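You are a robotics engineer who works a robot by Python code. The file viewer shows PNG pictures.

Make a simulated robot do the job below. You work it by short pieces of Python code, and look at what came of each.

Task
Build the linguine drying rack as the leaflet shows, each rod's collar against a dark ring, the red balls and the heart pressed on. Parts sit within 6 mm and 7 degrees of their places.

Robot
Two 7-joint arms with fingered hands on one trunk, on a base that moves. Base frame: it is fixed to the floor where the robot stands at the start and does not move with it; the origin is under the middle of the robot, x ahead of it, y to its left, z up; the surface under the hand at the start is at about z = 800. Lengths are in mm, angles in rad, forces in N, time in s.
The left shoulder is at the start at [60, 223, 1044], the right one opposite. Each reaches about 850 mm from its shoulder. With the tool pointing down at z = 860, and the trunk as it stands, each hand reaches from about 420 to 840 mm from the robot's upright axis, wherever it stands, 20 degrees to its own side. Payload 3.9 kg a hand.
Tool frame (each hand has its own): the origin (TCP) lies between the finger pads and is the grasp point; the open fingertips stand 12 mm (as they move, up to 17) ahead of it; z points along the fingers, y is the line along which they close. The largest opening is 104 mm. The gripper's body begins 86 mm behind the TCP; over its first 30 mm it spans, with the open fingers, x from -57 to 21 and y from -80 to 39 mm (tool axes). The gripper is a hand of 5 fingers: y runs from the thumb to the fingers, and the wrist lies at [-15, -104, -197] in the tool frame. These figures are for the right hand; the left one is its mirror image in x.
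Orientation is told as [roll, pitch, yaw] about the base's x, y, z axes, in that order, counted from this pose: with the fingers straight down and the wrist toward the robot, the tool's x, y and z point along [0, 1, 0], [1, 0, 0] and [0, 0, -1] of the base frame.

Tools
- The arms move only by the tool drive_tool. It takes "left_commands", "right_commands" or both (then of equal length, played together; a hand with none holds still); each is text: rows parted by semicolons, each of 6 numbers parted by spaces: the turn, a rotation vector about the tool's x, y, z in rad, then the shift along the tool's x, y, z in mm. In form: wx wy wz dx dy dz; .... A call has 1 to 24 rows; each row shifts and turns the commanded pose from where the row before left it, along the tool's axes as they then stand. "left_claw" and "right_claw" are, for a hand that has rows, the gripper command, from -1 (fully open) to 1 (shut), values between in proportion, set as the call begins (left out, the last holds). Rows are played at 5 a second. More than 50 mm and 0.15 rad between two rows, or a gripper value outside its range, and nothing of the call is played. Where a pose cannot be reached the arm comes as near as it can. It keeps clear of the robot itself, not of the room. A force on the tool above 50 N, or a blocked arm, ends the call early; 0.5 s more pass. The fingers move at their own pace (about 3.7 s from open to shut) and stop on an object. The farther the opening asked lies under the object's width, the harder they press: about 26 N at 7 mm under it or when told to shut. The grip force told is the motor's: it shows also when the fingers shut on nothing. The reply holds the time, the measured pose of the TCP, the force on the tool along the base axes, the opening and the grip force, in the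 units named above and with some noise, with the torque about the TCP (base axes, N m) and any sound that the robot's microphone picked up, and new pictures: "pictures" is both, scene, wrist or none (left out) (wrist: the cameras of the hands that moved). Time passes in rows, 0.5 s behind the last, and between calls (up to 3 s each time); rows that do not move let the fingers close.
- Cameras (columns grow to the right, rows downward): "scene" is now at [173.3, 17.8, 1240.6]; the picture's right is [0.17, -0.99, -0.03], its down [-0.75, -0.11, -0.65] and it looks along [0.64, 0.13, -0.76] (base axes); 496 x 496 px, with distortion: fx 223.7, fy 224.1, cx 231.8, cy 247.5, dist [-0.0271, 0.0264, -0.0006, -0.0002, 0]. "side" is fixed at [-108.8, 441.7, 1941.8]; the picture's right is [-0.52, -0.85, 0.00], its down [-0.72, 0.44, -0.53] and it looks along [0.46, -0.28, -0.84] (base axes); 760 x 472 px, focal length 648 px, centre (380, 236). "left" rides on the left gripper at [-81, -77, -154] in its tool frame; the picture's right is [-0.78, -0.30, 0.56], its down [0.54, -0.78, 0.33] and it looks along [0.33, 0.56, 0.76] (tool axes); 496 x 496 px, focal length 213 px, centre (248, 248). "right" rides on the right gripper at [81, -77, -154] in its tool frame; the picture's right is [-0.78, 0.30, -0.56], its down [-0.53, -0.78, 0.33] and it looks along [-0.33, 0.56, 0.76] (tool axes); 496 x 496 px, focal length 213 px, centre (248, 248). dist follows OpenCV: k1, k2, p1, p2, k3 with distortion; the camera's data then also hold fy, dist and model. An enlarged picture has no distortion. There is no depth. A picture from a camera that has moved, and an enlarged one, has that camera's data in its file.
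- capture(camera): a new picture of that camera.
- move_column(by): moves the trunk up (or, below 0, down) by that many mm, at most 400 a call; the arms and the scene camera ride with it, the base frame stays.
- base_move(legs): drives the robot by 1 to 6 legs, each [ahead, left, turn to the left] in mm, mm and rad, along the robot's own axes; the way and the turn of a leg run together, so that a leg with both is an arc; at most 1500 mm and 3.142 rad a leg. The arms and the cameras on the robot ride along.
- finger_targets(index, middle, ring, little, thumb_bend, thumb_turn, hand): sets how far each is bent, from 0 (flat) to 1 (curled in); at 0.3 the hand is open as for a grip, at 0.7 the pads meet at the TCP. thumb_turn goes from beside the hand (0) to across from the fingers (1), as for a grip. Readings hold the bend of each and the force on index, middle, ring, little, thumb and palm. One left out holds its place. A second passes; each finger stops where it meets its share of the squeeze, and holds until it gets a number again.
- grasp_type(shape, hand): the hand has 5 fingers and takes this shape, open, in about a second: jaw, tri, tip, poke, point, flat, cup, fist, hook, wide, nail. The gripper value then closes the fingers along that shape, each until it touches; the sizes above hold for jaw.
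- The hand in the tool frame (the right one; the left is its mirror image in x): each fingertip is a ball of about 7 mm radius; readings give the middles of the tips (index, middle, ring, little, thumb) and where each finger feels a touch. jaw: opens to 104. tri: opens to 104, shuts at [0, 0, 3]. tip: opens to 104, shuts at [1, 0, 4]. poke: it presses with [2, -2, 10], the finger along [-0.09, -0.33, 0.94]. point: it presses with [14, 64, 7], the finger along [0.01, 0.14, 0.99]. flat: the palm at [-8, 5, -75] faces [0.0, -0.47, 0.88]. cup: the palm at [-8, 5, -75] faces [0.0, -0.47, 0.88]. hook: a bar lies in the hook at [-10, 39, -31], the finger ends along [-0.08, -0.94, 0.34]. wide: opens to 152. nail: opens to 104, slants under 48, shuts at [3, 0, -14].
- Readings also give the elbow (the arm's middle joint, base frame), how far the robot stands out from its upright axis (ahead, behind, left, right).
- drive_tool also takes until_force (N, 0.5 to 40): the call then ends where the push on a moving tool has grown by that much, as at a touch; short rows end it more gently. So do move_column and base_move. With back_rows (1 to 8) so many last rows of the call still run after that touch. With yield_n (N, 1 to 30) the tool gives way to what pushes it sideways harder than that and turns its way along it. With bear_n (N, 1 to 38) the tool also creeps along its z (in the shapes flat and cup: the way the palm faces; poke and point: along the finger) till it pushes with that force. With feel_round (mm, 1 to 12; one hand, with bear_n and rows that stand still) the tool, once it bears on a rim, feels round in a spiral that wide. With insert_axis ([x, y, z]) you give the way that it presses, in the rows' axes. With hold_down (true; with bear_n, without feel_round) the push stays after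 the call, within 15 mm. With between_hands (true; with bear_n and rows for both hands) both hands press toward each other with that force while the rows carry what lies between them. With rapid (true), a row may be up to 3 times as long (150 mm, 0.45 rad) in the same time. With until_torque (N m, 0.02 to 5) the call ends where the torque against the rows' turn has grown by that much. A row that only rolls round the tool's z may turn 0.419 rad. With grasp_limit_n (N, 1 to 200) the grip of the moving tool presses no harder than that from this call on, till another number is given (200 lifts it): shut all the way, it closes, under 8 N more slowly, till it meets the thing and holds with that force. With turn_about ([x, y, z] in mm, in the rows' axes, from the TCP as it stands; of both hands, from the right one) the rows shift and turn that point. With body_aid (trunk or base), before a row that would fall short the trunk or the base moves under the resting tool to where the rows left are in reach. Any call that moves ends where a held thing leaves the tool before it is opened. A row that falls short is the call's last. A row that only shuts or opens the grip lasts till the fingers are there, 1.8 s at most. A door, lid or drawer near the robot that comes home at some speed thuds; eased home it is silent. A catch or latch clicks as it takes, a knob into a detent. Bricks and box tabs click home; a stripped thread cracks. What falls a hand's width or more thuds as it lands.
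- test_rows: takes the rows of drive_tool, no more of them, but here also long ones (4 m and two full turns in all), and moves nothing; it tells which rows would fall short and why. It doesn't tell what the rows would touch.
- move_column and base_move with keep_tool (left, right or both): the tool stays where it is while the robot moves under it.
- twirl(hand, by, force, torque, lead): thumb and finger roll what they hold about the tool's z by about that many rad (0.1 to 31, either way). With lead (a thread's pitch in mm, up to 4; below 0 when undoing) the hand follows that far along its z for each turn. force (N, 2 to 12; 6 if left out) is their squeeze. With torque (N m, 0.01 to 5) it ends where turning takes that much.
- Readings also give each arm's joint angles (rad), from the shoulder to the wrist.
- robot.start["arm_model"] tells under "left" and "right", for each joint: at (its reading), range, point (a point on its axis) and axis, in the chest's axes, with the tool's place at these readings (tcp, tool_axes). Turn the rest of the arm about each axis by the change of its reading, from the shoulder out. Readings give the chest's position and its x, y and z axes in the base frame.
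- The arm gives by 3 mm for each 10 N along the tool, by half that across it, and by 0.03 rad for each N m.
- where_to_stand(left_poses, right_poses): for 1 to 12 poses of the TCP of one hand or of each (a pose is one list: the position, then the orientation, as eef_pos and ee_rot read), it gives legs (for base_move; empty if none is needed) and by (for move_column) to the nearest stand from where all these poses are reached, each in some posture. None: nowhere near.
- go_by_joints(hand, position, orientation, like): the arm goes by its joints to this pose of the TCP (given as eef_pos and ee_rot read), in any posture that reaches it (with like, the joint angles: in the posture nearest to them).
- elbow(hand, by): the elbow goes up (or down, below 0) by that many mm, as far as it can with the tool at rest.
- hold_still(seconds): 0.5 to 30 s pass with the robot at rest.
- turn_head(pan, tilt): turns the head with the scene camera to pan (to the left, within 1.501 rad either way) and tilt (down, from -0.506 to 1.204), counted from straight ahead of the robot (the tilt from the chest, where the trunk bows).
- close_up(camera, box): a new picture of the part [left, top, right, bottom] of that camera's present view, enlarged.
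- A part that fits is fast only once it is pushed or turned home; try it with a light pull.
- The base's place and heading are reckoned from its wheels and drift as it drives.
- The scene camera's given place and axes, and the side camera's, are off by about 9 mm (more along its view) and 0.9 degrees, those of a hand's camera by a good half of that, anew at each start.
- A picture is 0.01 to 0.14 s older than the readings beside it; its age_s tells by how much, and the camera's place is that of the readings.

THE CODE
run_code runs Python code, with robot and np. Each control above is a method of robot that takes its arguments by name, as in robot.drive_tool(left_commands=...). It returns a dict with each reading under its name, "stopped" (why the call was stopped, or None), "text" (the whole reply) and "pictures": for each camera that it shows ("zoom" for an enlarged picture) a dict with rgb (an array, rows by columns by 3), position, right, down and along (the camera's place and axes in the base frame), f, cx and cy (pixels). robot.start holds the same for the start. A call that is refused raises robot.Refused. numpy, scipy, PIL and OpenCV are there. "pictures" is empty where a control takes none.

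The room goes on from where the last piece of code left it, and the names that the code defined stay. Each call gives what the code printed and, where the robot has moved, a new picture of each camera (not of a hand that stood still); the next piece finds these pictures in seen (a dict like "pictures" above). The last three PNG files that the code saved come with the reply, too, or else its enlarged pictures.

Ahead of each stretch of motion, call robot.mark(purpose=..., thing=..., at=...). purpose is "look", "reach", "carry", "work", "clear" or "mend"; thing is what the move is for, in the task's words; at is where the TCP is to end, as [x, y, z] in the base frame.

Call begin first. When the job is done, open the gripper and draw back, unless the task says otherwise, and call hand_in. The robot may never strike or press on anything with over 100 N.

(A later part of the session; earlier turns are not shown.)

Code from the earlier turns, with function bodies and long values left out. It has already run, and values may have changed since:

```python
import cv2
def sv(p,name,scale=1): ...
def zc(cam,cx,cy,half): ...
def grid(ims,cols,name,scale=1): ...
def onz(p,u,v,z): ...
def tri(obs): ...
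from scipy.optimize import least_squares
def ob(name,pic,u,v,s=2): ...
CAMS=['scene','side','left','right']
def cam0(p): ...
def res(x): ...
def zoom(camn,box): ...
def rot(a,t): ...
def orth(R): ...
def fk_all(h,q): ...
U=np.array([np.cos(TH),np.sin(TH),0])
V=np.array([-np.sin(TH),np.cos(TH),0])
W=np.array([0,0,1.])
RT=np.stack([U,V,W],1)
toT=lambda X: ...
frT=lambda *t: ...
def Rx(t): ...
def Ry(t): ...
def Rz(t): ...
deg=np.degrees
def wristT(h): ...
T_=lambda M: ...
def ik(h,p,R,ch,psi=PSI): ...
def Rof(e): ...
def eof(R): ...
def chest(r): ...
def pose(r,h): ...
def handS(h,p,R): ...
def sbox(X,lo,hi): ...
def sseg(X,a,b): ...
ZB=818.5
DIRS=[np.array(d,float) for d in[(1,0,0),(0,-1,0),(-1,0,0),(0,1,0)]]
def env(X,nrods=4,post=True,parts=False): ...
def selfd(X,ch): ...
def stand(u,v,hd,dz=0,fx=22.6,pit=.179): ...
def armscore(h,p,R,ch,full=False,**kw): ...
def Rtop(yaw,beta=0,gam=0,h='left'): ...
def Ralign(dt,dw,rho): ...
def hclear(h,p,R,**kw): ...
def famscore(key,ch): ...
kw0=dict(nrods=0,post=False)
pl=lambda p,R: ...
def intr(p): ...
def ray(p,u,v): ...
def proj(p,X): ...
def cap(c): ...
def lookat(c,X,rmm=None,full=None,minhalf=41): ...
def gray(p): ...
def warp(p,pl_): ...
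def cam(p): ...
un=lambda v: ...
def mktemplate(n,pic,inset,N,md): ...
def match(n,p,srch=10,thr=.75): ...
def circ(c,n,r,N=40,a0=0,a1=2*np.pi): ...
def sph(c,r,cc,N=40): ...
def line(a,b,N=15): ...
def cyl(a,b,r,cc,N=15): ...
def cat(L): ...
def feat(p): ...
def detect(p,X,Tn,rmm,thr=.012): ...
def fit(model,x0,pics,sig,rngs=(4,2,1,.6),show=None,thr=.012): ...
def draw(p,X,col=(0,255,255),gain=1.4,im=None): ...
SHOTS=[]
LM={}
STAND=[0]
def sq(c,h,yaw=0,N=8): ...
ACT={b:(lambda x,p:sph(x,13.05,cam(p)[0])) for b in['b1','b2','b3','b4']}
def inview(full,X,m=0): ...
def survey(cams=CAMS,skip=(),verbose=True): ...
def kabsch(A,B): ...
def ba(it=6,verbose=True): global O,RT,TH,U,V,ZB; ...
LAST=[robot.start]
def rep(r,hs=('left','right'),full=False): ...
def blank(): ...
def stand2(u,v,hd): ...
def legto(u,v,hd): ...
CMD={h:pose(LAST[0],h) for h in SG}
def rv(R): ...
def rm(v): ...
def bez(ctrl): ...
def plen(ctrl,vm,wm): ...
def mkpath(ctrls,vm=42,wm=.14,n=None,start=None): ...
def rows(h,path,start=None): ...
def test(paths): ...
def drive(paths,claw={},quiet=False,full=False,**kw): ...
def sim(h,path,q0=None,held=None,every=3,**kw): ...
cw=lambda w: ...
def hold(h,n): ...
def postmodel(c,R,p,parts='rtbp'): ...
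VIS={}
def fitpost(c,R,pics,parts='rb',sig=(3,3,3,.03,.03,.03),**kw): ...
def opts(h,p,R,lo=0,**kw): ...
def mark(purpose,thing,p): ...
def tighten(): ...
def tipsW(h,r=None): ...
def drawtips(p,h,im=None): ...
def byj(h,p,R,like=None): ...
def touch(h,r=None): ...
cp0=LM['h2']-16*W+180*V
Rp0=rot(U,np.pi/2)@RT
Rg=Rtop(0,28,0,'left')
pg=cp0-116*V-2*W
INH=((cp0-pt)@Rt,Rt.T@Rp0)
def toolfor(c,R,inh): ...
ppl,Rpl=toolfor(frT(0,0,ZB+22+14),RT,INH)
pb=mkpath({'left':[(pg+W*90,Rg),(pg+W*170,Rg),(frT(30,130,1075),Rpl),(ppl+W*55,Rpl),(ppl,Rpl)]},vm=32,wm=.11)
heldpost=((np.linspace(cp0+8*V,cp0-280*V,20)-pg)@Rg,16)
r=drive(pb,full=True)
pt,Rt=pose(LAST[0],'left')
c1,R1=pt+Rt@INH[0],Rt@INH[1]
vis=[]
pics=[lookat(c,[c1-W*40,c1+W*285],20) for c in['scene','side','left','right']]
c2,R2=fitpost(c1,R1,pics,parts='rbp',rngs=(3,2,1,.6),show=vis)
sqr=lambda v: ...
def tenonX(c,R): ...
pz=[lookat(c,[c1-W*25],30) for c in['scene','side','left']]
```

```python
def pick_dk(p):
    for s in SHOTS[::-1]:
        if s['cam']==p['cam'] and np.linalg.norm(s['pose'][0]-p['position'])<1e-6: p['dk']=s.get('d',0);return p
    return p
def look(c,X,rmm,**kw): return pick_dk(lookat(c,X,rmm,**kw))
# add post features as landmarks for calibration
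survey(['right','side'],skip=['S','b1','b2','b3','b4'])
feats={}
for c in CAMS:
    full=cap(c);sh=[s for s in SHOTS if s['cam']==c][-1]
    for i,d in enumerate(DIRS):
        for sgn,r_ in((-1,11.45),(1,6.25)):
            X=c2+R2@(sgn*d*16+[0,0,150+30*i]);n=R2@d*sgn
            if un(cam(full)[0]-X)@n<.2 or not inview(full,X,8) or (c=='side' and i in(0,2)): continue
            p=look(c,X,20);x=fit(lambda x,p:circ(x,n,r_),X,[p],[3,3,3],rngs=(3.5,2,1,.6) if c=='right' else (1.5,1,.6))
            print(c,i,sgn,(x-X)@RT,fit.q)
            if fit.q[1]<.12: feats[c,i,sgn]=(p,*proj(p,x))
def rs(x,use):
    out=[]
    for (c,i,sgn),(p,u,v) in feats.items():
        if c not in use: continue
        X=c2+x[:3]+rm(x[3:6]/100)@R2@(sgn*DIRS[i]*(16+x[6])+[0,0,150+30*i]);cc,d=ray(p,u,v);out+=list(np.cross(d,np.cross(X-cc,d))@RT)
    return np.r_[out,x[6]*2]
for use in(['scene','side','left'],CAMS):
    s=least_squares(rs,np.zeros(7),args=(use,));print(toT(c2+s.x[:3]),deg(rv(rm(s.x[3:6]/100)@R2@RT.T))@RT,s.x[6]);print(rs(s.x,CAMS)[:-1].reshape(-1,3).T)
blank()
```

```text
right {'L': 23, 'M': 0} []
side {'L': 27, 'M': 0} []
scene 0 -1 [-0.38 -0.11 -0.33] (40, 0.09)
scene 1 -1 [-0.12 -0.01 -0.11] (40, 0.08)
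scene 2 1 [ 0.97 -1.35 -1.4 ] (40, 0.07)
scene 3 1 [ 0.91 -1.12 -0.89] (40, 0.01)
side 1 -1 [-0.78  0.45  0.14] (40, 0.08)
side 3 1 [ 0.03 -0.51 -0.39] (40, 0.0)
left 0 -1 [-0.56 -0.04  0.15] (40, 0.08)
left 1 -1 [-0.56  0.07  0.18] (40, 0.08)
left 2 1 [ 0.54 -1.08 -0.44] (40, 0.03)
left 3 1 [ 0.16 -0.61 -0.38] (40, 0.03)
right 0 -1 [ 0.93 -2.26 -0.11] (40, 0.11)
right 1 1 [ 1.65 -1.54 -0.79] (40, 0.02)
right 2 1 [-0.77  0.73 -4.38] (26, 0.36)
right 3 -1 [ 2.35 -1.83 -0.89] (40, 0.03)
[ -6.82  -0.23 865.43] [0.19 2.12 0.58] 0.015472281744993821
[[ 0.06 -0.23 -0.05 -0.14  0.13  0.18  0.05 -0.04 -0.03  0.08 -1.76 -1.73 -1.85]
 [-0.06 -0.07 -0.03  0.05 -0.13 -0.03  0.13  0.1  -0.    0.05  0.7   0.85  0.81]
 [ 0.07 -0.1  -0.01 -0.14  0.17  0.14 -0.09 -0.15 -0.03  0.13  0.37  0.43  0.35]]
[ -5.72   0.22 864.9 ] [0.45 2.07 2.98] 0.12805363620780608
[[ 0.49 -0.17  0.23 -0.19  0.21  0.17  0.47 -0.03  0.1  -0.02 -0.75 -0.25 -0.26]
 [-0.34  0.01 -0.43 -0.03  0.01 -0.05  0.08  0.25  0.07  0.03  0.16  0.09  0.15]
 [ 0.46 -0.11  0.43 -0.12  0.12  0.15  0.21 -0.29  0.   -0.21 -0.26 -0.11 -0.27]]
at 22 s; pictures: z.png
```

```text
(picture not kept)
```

```python
def addobs(n,p,u,v,sg=.0004,X=None):
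    sh=[s for s in SHOTS if s['cam']==p['cam'] and np.linalg.norm(s['pose'][0]-p['position'])<1e-6]
    if not sh: SHOTS.append(dict(cam=p['cam'],pose=cam0(p),stand=STAND[0],obs=[],t=1));sh=SHOTS
    sh[-1]['obs'].append((n,(u-p['cx'])/p['f'],(v-p['cy'])/p['f'],sg))
    if n not in LM: LM[n]=X
tighten()
for (c,i,sgn),(p,u,v) in feats.items():
    if sum(k[1:]==(i,sgn) for k in feats)>1: addobs('q%d%d'%(i,sgn),p,u,v,.0004 if c!='side' else .00015,c2+R2@(sgn*DIRS[i]*16+[0,0,150+30*i]))
ba()
for s_ in SHOTS: print(s_['cam'],len(s_['obs']),s_['d'][:3],s_['d'][3:]*1000)
for k,(p,u,v) in feats.items(): pick_dk(p)
for use in(['scene','side','left'],CAMS):
    s=least_squares(rs,np.zeros(7),args=(use,));print(toT(c2+s.x[:3]),deg(rv(rm(s.x[3:6]/100)@R2@RT.T))@RT,s.x[6]);print(rs(s.x,CAMS)[:-1].reshape(-1,3).T)
```

```text
med res 0.22 out [('right', 3, 'M07'), ('right', 9, 'M07')] shot noise 0.76 0.0017
scene [ -3.69 -10.     9.73] [-0.64 -0.8   0.28] [-0.04  0.09 -0.02] +- [0.42 0.65 0.78]
side [-0.5  -5.22  2.91] [ 0.01 -0.04 -0.  ] [-0.03  0.14 -0.47] +- [0.9  1.08 2.42]
left [-0.43  1.83 -4.61] [-0.14 -0.1  -0.13] [-0.01  0.02 -0.04] +- [0.37 0.68 0.51]
right [  1.61   4.69 -10.24] [-0.76 -0.11  0.08] [ 0.06 -0.13 -0.09] +- [0.4  0.68 0.54]
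S [ 600.27 -104.58  827.9 ] +- [0.83 0.34 0.34] TH 15.04 stands [[3.5  0.06 0.2 ]]
scene 53 [-0.01 -0.14  0.15] [ 0.06 -0.25  0.19]
side 55 [ 0. -0. -0.] [0. 0. 0.]
left 30 [-0.76  0.06 -0.49] [-0.53  0.33 -0.47]
right 30 [-0.13 -0.   -0.46] [0.71 0.17 0.54]
scene 49 [-0.01 -0.    0.21] [ 0.06 -0.43  0.05]
left 44 [ 0.29 -0.12 -0.28] [ 1.13 -0.14  0.25]
right 41 [0.06 0.27 0.66] [ 0.05  1.68 -0.45]
scene 49 [-0.13  0.01  0.02] [-0.27  0.28 -0.12]
left 33 [0.16 0.29 0.53] [-0.56  0.42 -0.32]
right 24 [ 0.39 -0.29 -0.28] [ 1.22 -0.07 -0.15]
left 14 [ 0.39 -0.39  0.05] [ 0.65 -1.12  0.06]
right 32 [-0.15 -0.55  0.34] [-1.36 -0.89  0.3 ]
left 16 [-0.09  0.18  0.18] [-0.84  0.4   0.34]
scene 37 [ 0.14  0.1  -0.38] [-0.09  0.08 -0.01]
right 24 [-0.16  0.62 -0.29] [-1.45 -1.01 -0.16]
side 29 [-0.  0.  0.] [-0. -0. -0.]
[ -6.91  -0.17 865.33] [0.26 2.18 0.31] 0.030003355074637736
[[ 0.05 -0.16 -0.01 -0.05  0.06  0.12  0.05 -0.05 -0.04  0.01 -0.25 -0.32 -0.43]
 [ 0.01 -0.06  0.01  0.04 -0.06  0.01  0.06  0.   -0.02 -0.    0.21  0.22  0.16]
 [ 0.02 -0.06 -0.01 -0.06  0.08  0.07 -0.02 -0.05 -0.02  0.06  0.4   0.41  0.27]]
[ -6.79  -0.14 865.05] [0.34 2.21 0.54] 0.05473324234663607
[[ 0.08 -0.15  0.01 -0.05  0.08  0.15  0.09 -0.08 -0.04 -0.03 -0.03 -0.01 -0.02]
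 [-0.04 -0.07 -0.07 -0.01 -0.03 -0.    0.08  0.03  0.03  0.    0.04  0.02  0.01]
 [ 0.07 -0.05  0.05 -0.03  0.07  0.1  -0.02 -0.11 -0.11 -0.14  0.1   0.09 -0.02]]
at 22 s; pictures: none, as the robot has not moved
```

```python
def postmodel(c,R,p,parts='rtbp'):
    cc=cam(p)[0];L=[]
    if 'r' in parts:
        for i,d in enumerate(DIRS):
            for sgn,r_,o in((-1,11.45,16.2),(1,6.25,16)):
                if VIS[id(p)]@(sgn*d)>.2: L.append(circ(c+R@(sgn*d*o+[0,0,150+30*i]),R@d,r_,24))
    for key,hh,z0,z1,N in(('t',10.9,-19,-7,8),('b',15.55,8,262,50)):
        if key not in parts: continue
        sx,sy=np.sign(VIS[id(p)][:2])
        for a,b in((sx,-sy),(-sx,sy)): L.append(line(c+R@[a*hh,b*hh,z0],c+R@[a*hh,b*hh,z1],N))
    if 'p' in parts: L.append(cyl(c+R@[0,0,273],c+R@[0,0,278],4,cc,4))
    return cat(L)
for p in pics: pick_dk(p)
c3,R3=fitpost(c2+s.x[:3],rm(s.x[3:6]/100)@R2,pics,parts='rbp',rngs=(1.2,.8,.6));print(toT(c3),deg(rv(R3@RT.T))@RT,fit.q,'tenon',toT(c3-22*R3[:,2]))
def sync(*hs):
    for h in hs: CMD[h]=pose(LAST[0],h)
sync('left');pt,Rt=CMD['left'];INH=((c3-pt)@Rt,Rt.T@R3)
tgt=toolfor(frT(0,0,ZB+22+3),RT,INH)
r=drive(mkpath({'left':[(tgt[0]+W*8,tgt[1]),tgt]},vm=7))
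pt,Rt=pose(r,'left');c4,R4=pt+Rt@INH[0],Rt@INH[1];print('kin',toT(c4),deg(rv(R4@RT.T))@RT)
survey(['left','scene','right'],skip=['S'],verbose=False);tighten();ba(verbose=False)
pics=[look(c,[c4-W*40,c4+W*285],20) for c in['scene','side','left','right']]
c4,R4=fitpost(c4,R4,pics,parts='rbp',rngs=(1.5,.8,.6));print(toT(c4),deg(rv(R4@RT.T))@RT,fit.q,'tenon',toT(c4-22*R4[:,2]))
def crop(p,X,rmm,ov=(),size=600,gain=1.4):
    uv=proj(p,X);c,R=cam(p);hh=rmm*p['f']/((X-c)@R[:,2]);k=size/(2*hh)
    M=np.array([[k,0,(.5-uv[0]+hh)*k-.5],[0,k,(.5-uv[1]+hh)*k-.5]]);im=cv2.warpAffine(np.clip(p['rgb']*gain,0,255).astype(np.uint8),M,(size,size),flags=cv2.INTER_CUBIC)
    for Xs,col in zip(ov,[(0,255,255),(255,255,0),(0,255,0),(255,0,255)]):
        for u,v in (proj(p,np.atleast_2d(Xs))-uv+hh)*k:
            if abs(u)+abs(v)<5000: cv2.circle(im,(int((u-.5)*16),int((v-.5)*16)),14,col,-1,cv2.LINE_AA,4)
    p['crop']=(uv-hh,k);return im
pz=[look(c,[c4-W*22],25) for c in['scene','side','left']]
grid([crop(p,c4-W*20,30,[tenonX(c4,R4),sq(LM['S'],11.2)[0]]) for p in pz],3,'b.png')
```

```text
[ -6.64  -0.51 864.96] [0.28 2.18 0.2 ] (739, 0.12) tenon [ -7.48  -0.41 842.98]
left err T [ 1.07  1.46 -1.26] deg [-0.01  0.23  0.02]
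t 23.4 stopped: None []
left T [ -0.64   0.98 968.3 ] rot [-1.09 -0.04  0.26] F [-0.3  -0.75 -1.5 ] M [-0.01  0.05 -0.02] w 25.2 g 25.9 
   q [0.888, 0.349, -1.555, 1.965, -0.281, -1.199, 2.613] ff [12.4, 7.6, 4.0, 0.0, 24.0, 0.0]
kin [  0.6    1.44 851.63] [-0.01  0.23  0.02]
[ -0.28   0.92 852.87] [-0.01  0.09  0.05] (740, 0.13) tenon [ -0.31   0.92 830.87]
at 23 s; pictures: scene, left, side, b.png
```

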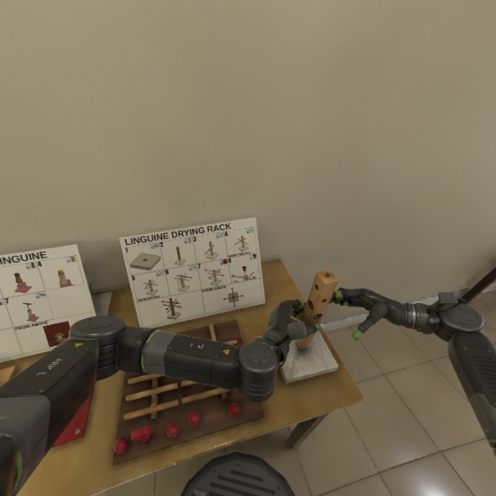

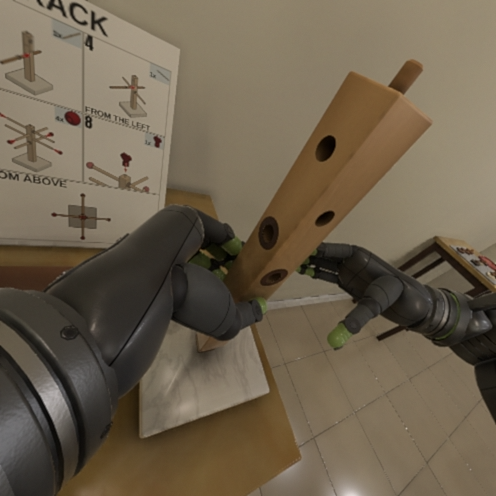

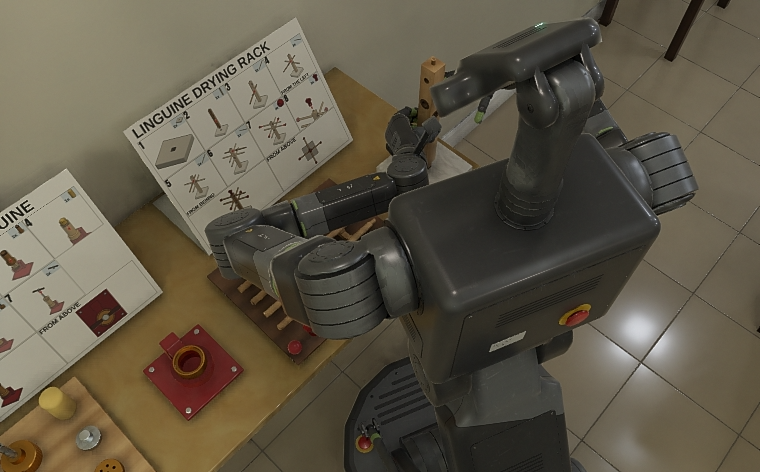

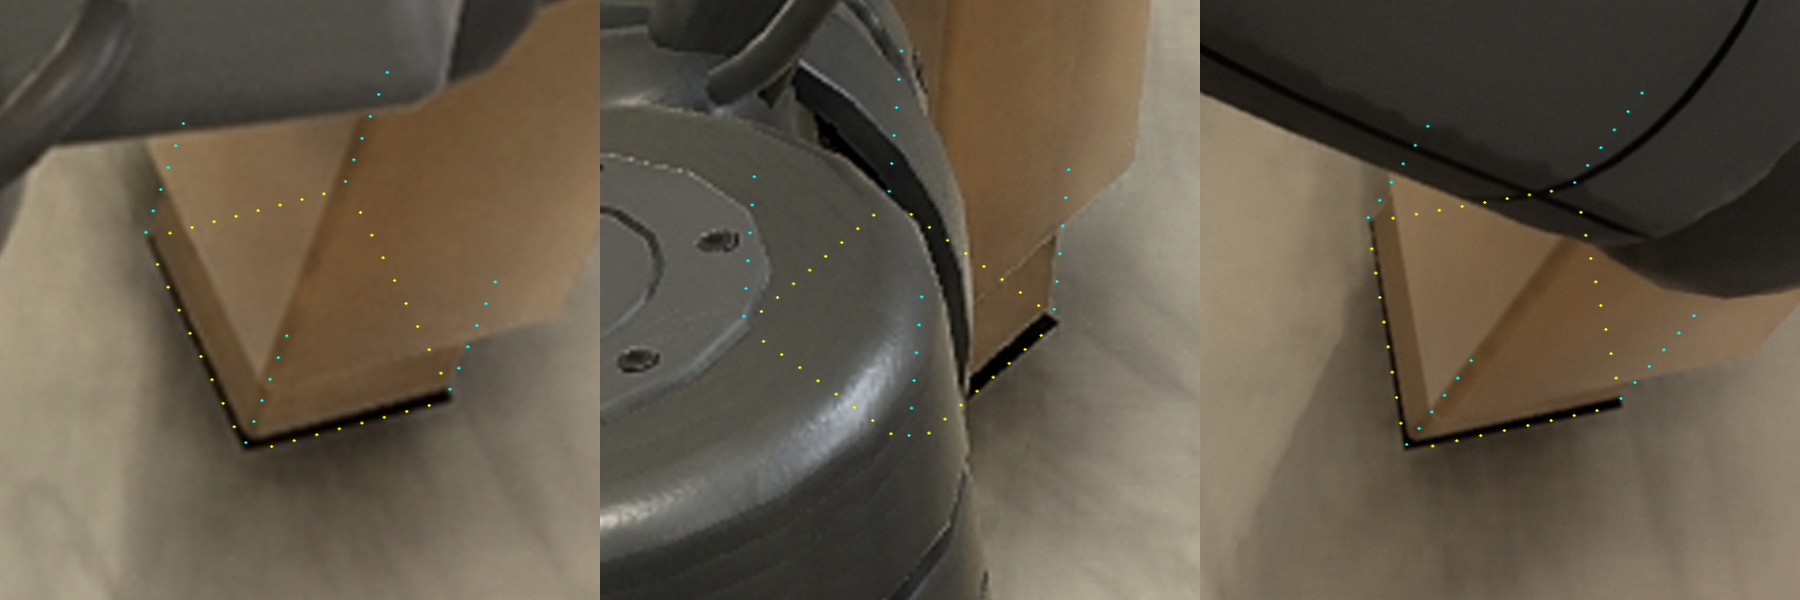

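```python
def lin(h,d,step,first=None,tail=0):
    p,R=CMD[h];out=[]
    if first is not None: p=p+first;out.append((p,R))
    n=max(1,int(np.ceil(np.linalg.norm(d)/step-1e-6)));out+=[(p+d*(i+1)/n,R) for i in range(n)]
    return out+[out[-1]]*tail
mark('work','post',CMD['left'][0]-W*26)
z0=LAST[0]['left_eef_pos'][2]
r=drive({'left':lin('left',-W*27,2.5,first=RT@[.3,-.8,-1])},until_force=6,full=True);print(z0-r['left_eef_pos'][2]);print(r['text'][:300])
```

```text
left err T [1.8  1.47 3.94] deg [-0.13  0.06  0.07]
t 26.8 stopped: stopped in row 12 (left hand): the force on the tool changed by as much as was asked; the commanded pose now lies on the row's line, as far along as the tool got []
left T [  0.1    0.23 945.5 ] rot [-1.09 -0.04  0.26] F [1.07 0.13 0.9 ] M [-0.    0.03  0.  ] w 25.8 g 26.3 
   q [0.803, 0.346, -1.524, 1.908, -0.354, -1.134, 2.601] ff [14.0, 7.3, 3.1, 0.0, 24.6, 0.0]
   tips [[-5.9, 20.9, 4.6], [11.1, 20.4, 2.3], [28.3, 20.8, -0.1], [41.5, 18.3, -11.7], [0.3, -19.9, 2.4]] [('left_touch', [[-5.7, 17.4, 3.6], [10.9, 16.7, 2.6], [27.3, 15.5, -0.1], None, [-0.4, -15.0, 1.4]])]
22.799999999999955
clock: 26.8
left_eef_pos: [600.6, -104.3, 945.5]
left_ee_rot: [-1.088, -0.039, 0.26]
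left_force: [1.0, 0.4, 0.9]
left_torque: [-0.01, 0.03, 0.0]
left_grip_width: 25.8
left_grip_force: 26.3
left_shape: jaw
left_bend: [0.59, 0.6, 0.6, 0.63, 0.6, 1.0]
left_finger forces: [14.0, 7.3, 3.1, 0.0, 24.6, 0.0
at 27 s; pictures: scene, left, side
```

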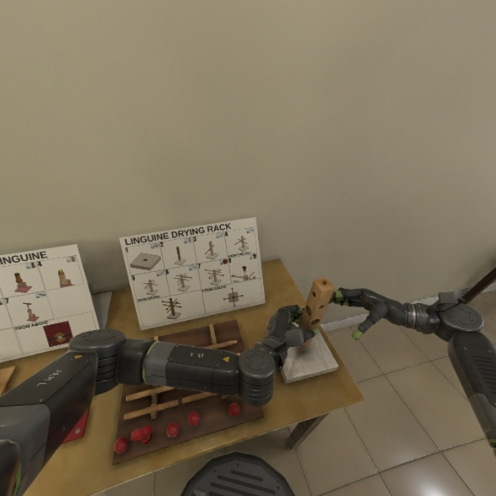

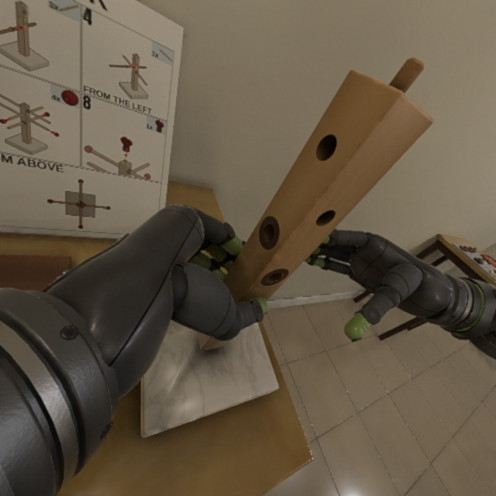

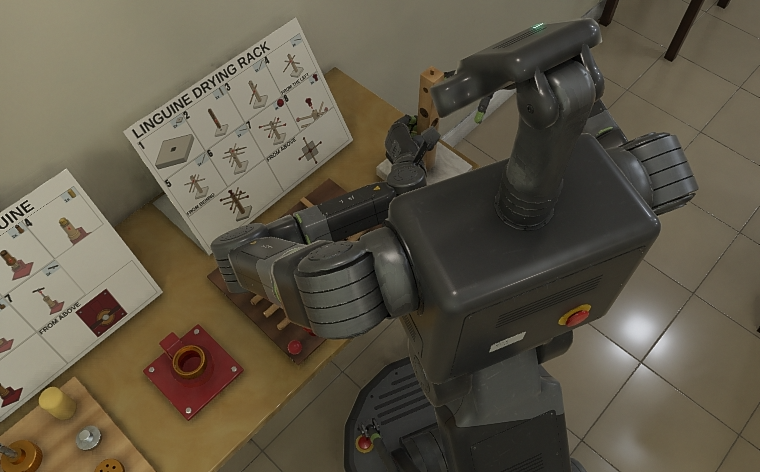

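```python
def mpost(c,R,cams=('scene','side','left','right'),sv_=('left','scene','right'),rngs=(3,1.5,.8,.6),show=None):
    survey(list(sv_),skip=['S'],verbose=False);tighten();ba(it=3,verbose=False)
    pics=[look(k,[c-W*10,c+W*285],20) for k in cams]
    c,R=fitpost(c,R,pics,parts='rbp',rngs=rngs,show=show);print('post',toT(c)-[0,0,ZB],deg(rv(R@RT.T))@RT,fit.q);return c,R
ACT.pop('S',None)
c5,R5=mpost(c4-23*W,R4)
r=drive({'left':lin('left',-W*12,1.2)},until_force=18,full=True);print([l for l in r['text'].split('\n') if not l.startswith(('left','right','chest','head','trunk','robot','stands'))])
c6,R6=mpost(c5-W,R5)
pz=[look(c,[c6],25) for c in['scene','side','left']]
grid([crop(p,c6,35,[sq(LM['S'],16)[0]]) for p in pz],3,'b.png')
```

```text
post [ 0.13 -0.12  1.23] [-0.24  0.07  0.49] (746, 0.13)
left err T [-0.45 -0.5   8.3 ] deg [-0.92 -0.57 -0.21]
t 29.1 stopped: None ['heard: snap']
left T [ -0.47  -0.23 941.8 ] rot [-1.1  -0.05  0.26] F [-0.04  0.22 17.3 ] M [ 0.   -0.07 -0.03] w 25.5 g 25.8 
   q [0.787, 0.346, -1.52, 1.89, -0.387, -1.11, 2.615] ff [13.5, 7.2, 3.3, 0.0, 24.4, 0.0]
   tips [[-7.5, 20.7, 3.9], [9.6, 21.4, 2.6], [28.3, 20.8, -0.1], [41.5, 18.3, -11.7], [-3.0, -20.8, 3.0]] [('left_touch', [[-6.5, 16.9, 4.1], [10.3, 17.0, 2.9], [27.2, 15.8, -0.3], None, [-2.5, -14.6, 2.8]])]
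['clock: 29.1', 'heard: snap']
post [ 0.1  -0.13  0.06] [-0.06 -0.08  0.45] (747, 0.13)
at 29 s; pictures: scene, left, side, b.png
```

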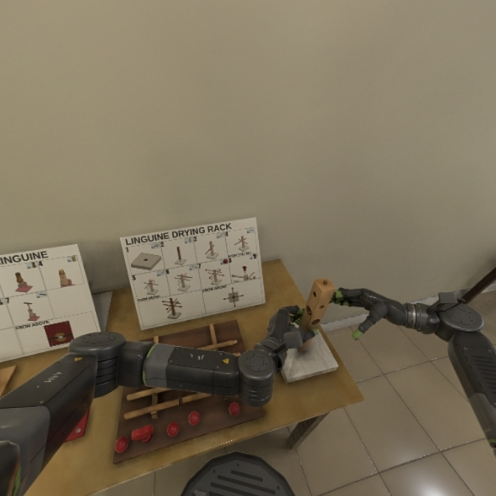

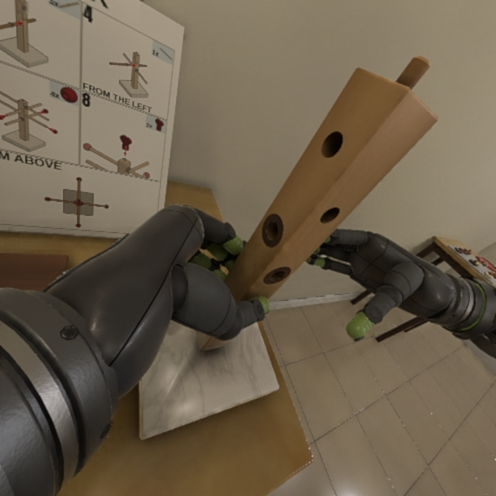

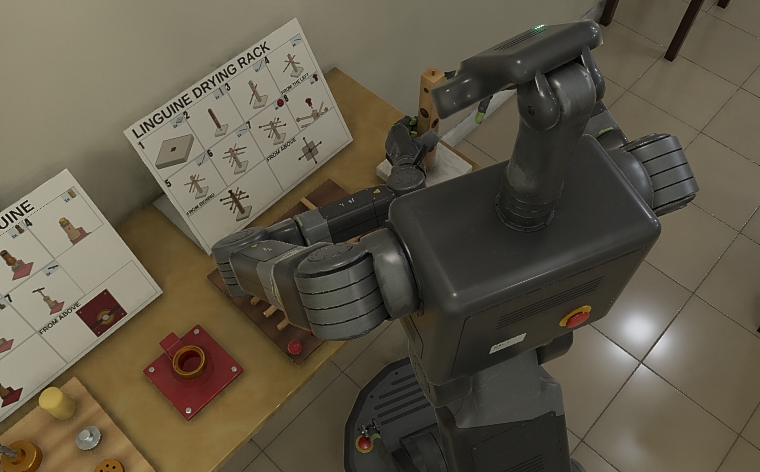

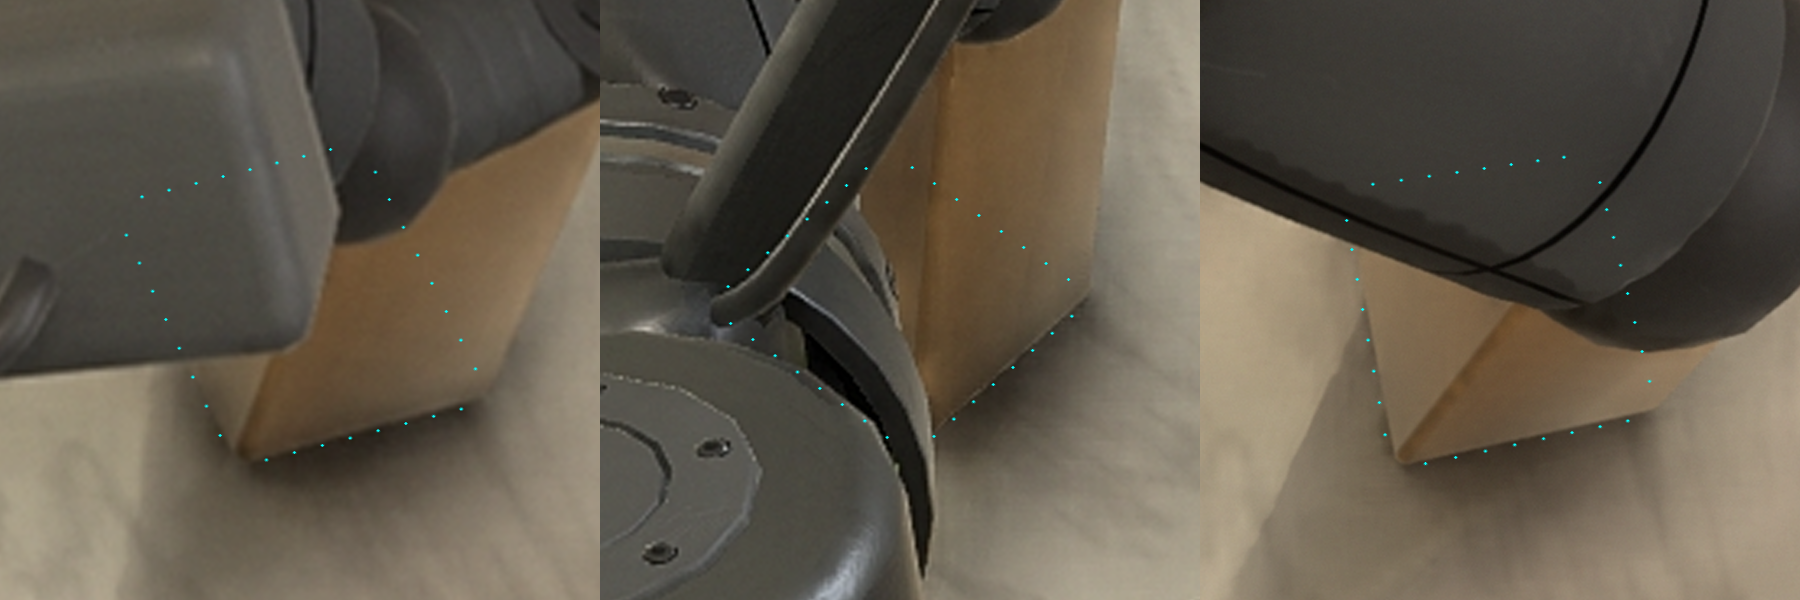

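```python
def mf(h,r=None):
    r=r or LAST[0];return np.array(r.get(h+'_mean force',r[h+'_force']))@RT
mark('work','post',CMD['left'][0]+W*14)
r=drive({'left':lin('left',W*14,3.5,tail=2)},full=True);print(mf('left'))
c7,R7=mpost(c6,R6);blank()
```

```text
left err T [-1.12 -0.32 -2.3 ] deg [ 0.    0.29 -0.  ]
t 30.3 stopped: None []
left T [ -1.18  -0.09 945.2 ] rot [-1.09 -0.03  0.26] F [-2.29  1.13 -5.7 ] M [0.   0.12 0.07] w 24.4 g 26.0 
   q [0.792, 0.344, -1.51, 1.908, -0.351, -1.131, 2.587] ff [13.0, 6.7, 2.7, 0.0, 23.8, 0.1]
   tips [[-5.5, 20.8, 3.6], [10.9, 20.7, 3.2], [28.3, 20.8, -0.1], [41.5, 18.3, -11.7], [-0.7, -20.7, 2.8]] [('left_touch', [[-6.8, 16.9, 3.7], [11.1, 16.6, 3.3], [27.5, 16.5, -0.1], None, [0.7, -15.0, 3.4]])]
[-1.42  0.98 -3.83]
post [-0.   -0.03  0.25] [-0.04 -0.06  0.48] (735, 0.13)
at 30 s; pictures: scene, side, z.png
```

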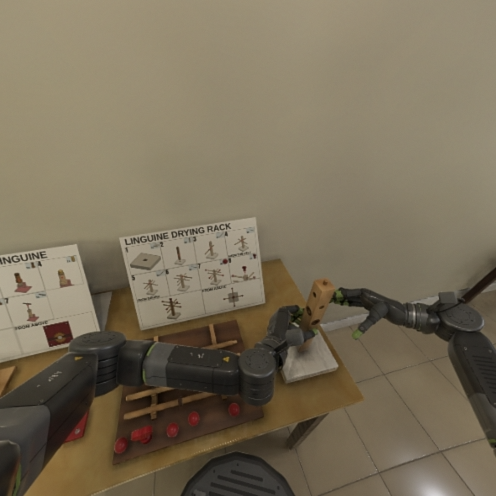

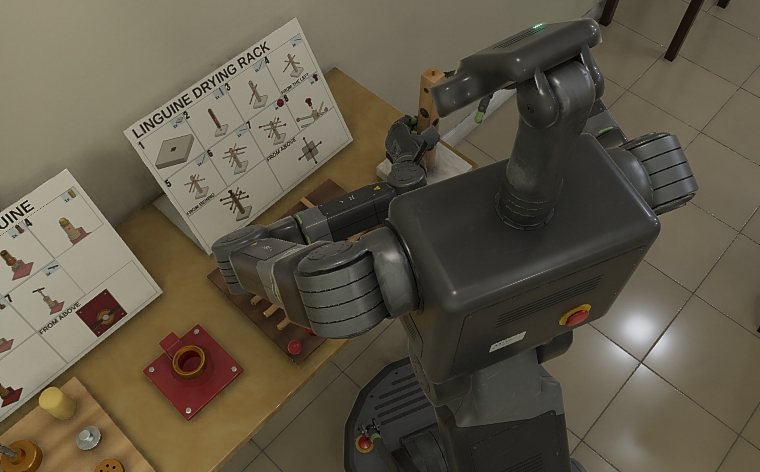

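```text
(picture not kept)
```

```python
CP,RP=c7.copy(),R7.copy()
Rr=Rtop(0,-12,0,'left')
def rodgrasp(c,h='left',R=None,back=25): 
    R=Rr if R is None else R
    return c+V*back-R@[0,0,3.3]
cr=frT(60,341.5,825);pg=rodgrasp(cr)
RH=rot(U,np.pi/2)@Rtop(0,8,0,'right');pH=frT(0,0,ZB+105)-RH@[0,1,1]
p0,R0_=CMD['left'];p0=p0-W*2
pa1={'left':[(p0,R0_)]*3+[(p0-R0_[:,2]*d,R0_) for d in(8,25,45)]}
st_={'left':pa1['left'][-1],'right':CMD['right']}
pa2=mkpath({'left':[(p0-R0_[:,2]*130,R0_),(pg+W*170,Rr),(pg+W*40,Rr)],'right':[(pH-RH[:,2]*70,RH),(pH-RH[:,2]*50,RH),(pH,RH)]},start=st_)
sim('left',pa1['left']+pa2['left'],nrods=0);sim('right',pa2['right'],nrods=0);test({'left':pa1['left'][-1:]+pa2['left'],'right':hold('right',1)+pa2['right']})
```

```text
0 T [ -0.   0. 946.] q [ 0.77  0.35 -1.48  1.91 -0.35 -1.12  2.56] dq 0.03 arm 66 hand post -7 
3 T [ -0.   7. 949.] q [ 0.77  0.37 -1.48  1.94 -0.35 -1.12  2.55] dq 0.03 arm 67 hand post -7 
6 T [ -0.  59. 974.] q [ 0.72  0.52 -1.4   2.14 -0.3  -1.16  2.47] dq 0.07 arm 56 hand post 38 
9 T [ 19. 181. 987.] q [ 0.86  0.87 -1.4   2.44  0.04 -1.27  2.29] dq 0.13 arm 12 hand post 159 
10 T [ 27. 222. 983.] q [ 0.91  0.99 -1.41  2.48  0.16 -1.28  2.21] dq 0.12 arm 5 hand table 168 
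11 T [ 35. 261. 974.] q [ 0.97  1.09 -1.44  2.5   0.26 -1.28  2.13] dq 0.10 arm 1 hand table 163 
12 T [ 44. 299. 960.] q [ 1.05  1.18 -1.53  2.5   0.33 -1.27  2.06] dq 0.09 arm 2 hand table 152 
15 T [ 60. 366. 881.] q [ 1.07  1.22 -1.77  2.36  0.23 -1.21  1.99] dq 0.13 arm 23 hand table 79 
16 T [ 60. 367. 868.] q [ 1.02  1.21 -1.75  2.33  0.2  -1.2   2.  ] dq 0.05 arm 27 hand table 67 
0 T [ -0. -85. 953.] q [ 0.44  0.48 -0.08  1.25  1.76 -1.43 -0.04] dq 0.03 arm 87 hand post 65 
3 T [ -1. -70. 946.] q [ 0.41  0.45 -0.1   1.21  1.84 -1.41 -0.06] dq 0.03 arm 89 hand post 51 
6 T [ -1. -36. 938.] q [ 0.35  0.42 -0.13  1.26  1.88 -1.35 -0.05] dq 0.03 arm 99 hand post 17 
9 T [ -1.  -5. 934.] q [ 0.3   0.4  -0.17  1.34  1.87 -1.28 -0.03] dq 0.02 arm 108 hand post -6 
10 T [ -1.  -1. 933.] q [ 0.3   0.39 -0.17  1.35  1.87 -1.27 -0.03] dq 0.01 arm 108 hand post -6 
every row is in reach
left fingertips at the last pose, as now bent (base frame): [[585.0, 264.0, 864.0], [581.0, 280.0, 861.0], [576.0, 297.0, 861.0], [569.0, 312.0, 870.0], [544.0, 259.0, 864.0]]
right fingertips at the last pose, as now bent (base frame): [[655.0, -87.0, 939.0], [657.0, -88.0, 922.0], [658.0, -94.0, 905.0], [662.0, -115.0, 893.0], [543.0, -119.0, 932.0]]
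at 30 s; pictures: scene, side
```

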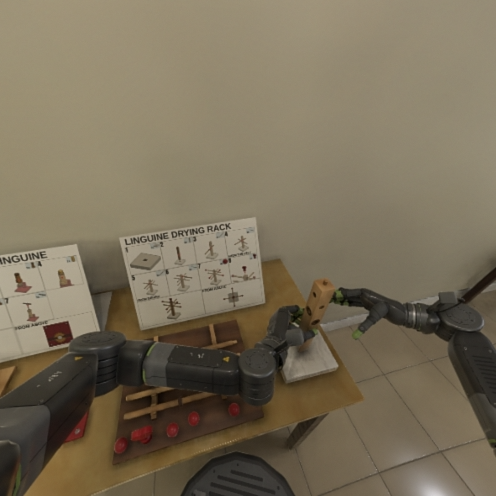

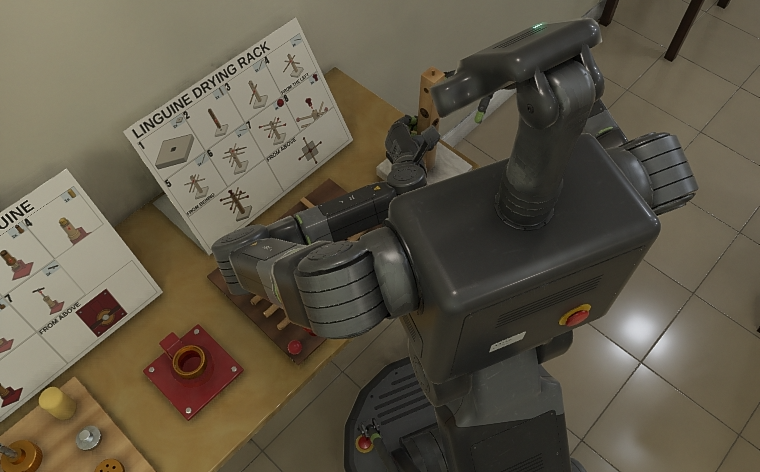

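```python
pa2=mkpath({'left':[(p0-R0_[:,2]*110+U*25,R0_),(pg+W*85+U*25,Rr),(pg+W*35,Rr)],'right':[(pH-RH[:,2]*70,RH),(pH-RH[:,2]*50,RH),(pH,RH)]},start=st_)
mark('clear','post',pa1['left'][-1][0])
r=drive(pa1,{'left':cw(48)},quiet=True)
mark('reach','first rod (right hand steadies the post)',pg)
r=drive(pa2,{'left':cw(22),'right':cw(46)},full=True)
survey(['left','right','scene']);tighten();ba()
RDIM=np.array([6.,4.,10.,154.,166.,8.,133.])
def rodmodel(c,d,p,dim=None,tail=True,smin=5):
    r0,r1,r2,ls,lt,lc,le=RDIM if dim is None else dim;cc=cam(p)[0]
    L=[cyl(c+d*smin,c+d*(ls-3),r0,cc,30),cyl(c+d*(ls+3.5),c+d*(lt-2),r1,cc,5)]
    if tail: L.append(cyl(c-d*(lc+6),c-d*(le-3),r0,cc,20))
    def rim(s,r_,sg):
        X,Tn=circ(c+d*s,d,r_,2);e=un(np.cross(d,np.cross(cc-c-d*s,d)));k=np.cross(d,e);t=np.linspace(-1,1,9)[:,None]
        f=-1 if RS[id(p),sg,round(s/60)] >0 else 1
        return c+d*s+r_*(f*np.cos(t)*e+np.sin(t)*k),-f*np.sin(t)*e+np.cos(t)*k
    for s,r_,sg in[(lt,r1-.8,1),(0,r2-.5,1),(-lc,r2-.5,-1)]+([(-le,r0-1,-1)] if tail else []):
        RS.setdefault((id(p),sg,round(s/60)),(cc-c-d*s)@d*sg);L.append(rim(s,r_,sg))
    return cat(L)
RS={}
def perp(d):
    a=un(np.cross(W,d));return a,np.cross(d,a)
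def fitrod(c,d,pics,sig=(2,2,2,3,3),tail=True,smin=5,**kw):
    RS.clear();a,b=perp(d)
    def g(x): return c+d*x[0]+a*x[1]+b*x[2],un(d*160+a*(x[3]-x[1])+b*(x[4]-x[2]))
    x=fit(lambda x,p:rodmodel(*g(x),p,tail=tail,smin=smin),np.zeros(5),pics,sig,**kw);return g(x)
vis=[];cr=frT(60,341.5,825);pics=[look(k,[cr+V*135,cr-V*168],15) for k in['scene','left']]+[look('left',cr,20),look('left',cr-V*155,20)]
cr,dr=fitrod(cr,-V,pics,rngs=(3,1.5,.8,.6),show=vis);print(toT(cr),dr@RT*160,fit.q)
grid(vis,2,'a.png',1.5)
```

```text
left err T [ 0.17 -0.96 -1.23] deg [ 0.08 -0.17  0.05]
right err T [ 0.32 -0.17 -0.27] deg [-0.07 -0.17  0.11]
t 35.8 stopped: None []
left T [ 60.17 366.22 862.  ] rot [-0.21 -0.    0.26] F [-0.16 -0.99  0.2 ] M [-0.01  0.   -0.03] w 22.6 g 0.1 
   q [0.951, 1.194, -1.693, 2.32, 0.175, -1.215, 1.99] ff [0.0, 0.0, 0.1, 0.1, 0.0, 0.0]
   tips [[-5.8, 17.8, 3.6], [11.1, 17.8, 3.4], [27.3, 18.4, -0.4], [42.4, 20.5, -13.0], [-0.3, -18.8, 2.9]] []
right T [ -0.68  -1.16 933.  ] rot [ 1.43 -0.    0.26] F [ 0.34  0.12 -0.7 ] M [-0.02  0.01  0.02] w 46.1 g 0.1 
   q [0.29, 0.36, -0.117, 1.344, 1.826, -1.314, -0.028] ff [0.1, 0.0, 0.0, 0.0, 0.0, 0.0]
   tips [[5.8, 30.5, 3.7], [-10.5, 29.7, 3.6], [-27.1, 31.4, 0.1], [-42.8, 33.4, -12.3], [0.0, -30.2, 3.4]] []
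left {'L': 14, 'M': 0} []
right {'L': 19, 'M': 0} ['b1', 'b2', 'b3']
scene {'L': 30, 'M': 0} ['b1', 'b2', 'b3', 'b4']
med res 0.2 out [('right', 3, 'M07')] shot noise 0.78 0.0025
scene [ -3.6  -10.39   9.88] [-0.64 -0.79  0.3 ] [-0.01  0.07 -0.  ] +- [0.34 0.55 0.68]
side [-1.09 -5.93  3.72] [ 0.01 -0.04  0.02] [-0.06  0.05 -0.51] +- [0.78 1.   2.36]
left [-0.73  1.34 -4.55] [-0.11 -0.08 -0.14] [ 0.03  0.   -0.  ] +- [0.29 0.58 0.43]
right [ 1.76  4.33 -9.95] [-0.77 -0.12  0.09] [ 0.04 -0.17 -0.06] +- [0.33 0.57 0.47]
S [ 600.98 -104.59  828.11] +- [0.7  0.29 0.28] TH 15.01 stands [[3.75 0.18 0.18]]
[ 58.44 341.43 826.19] [  -0.59 -160.      0.75] (341, 0.17)
at 36 s; pictures: scene, right, left, side, a.png
```

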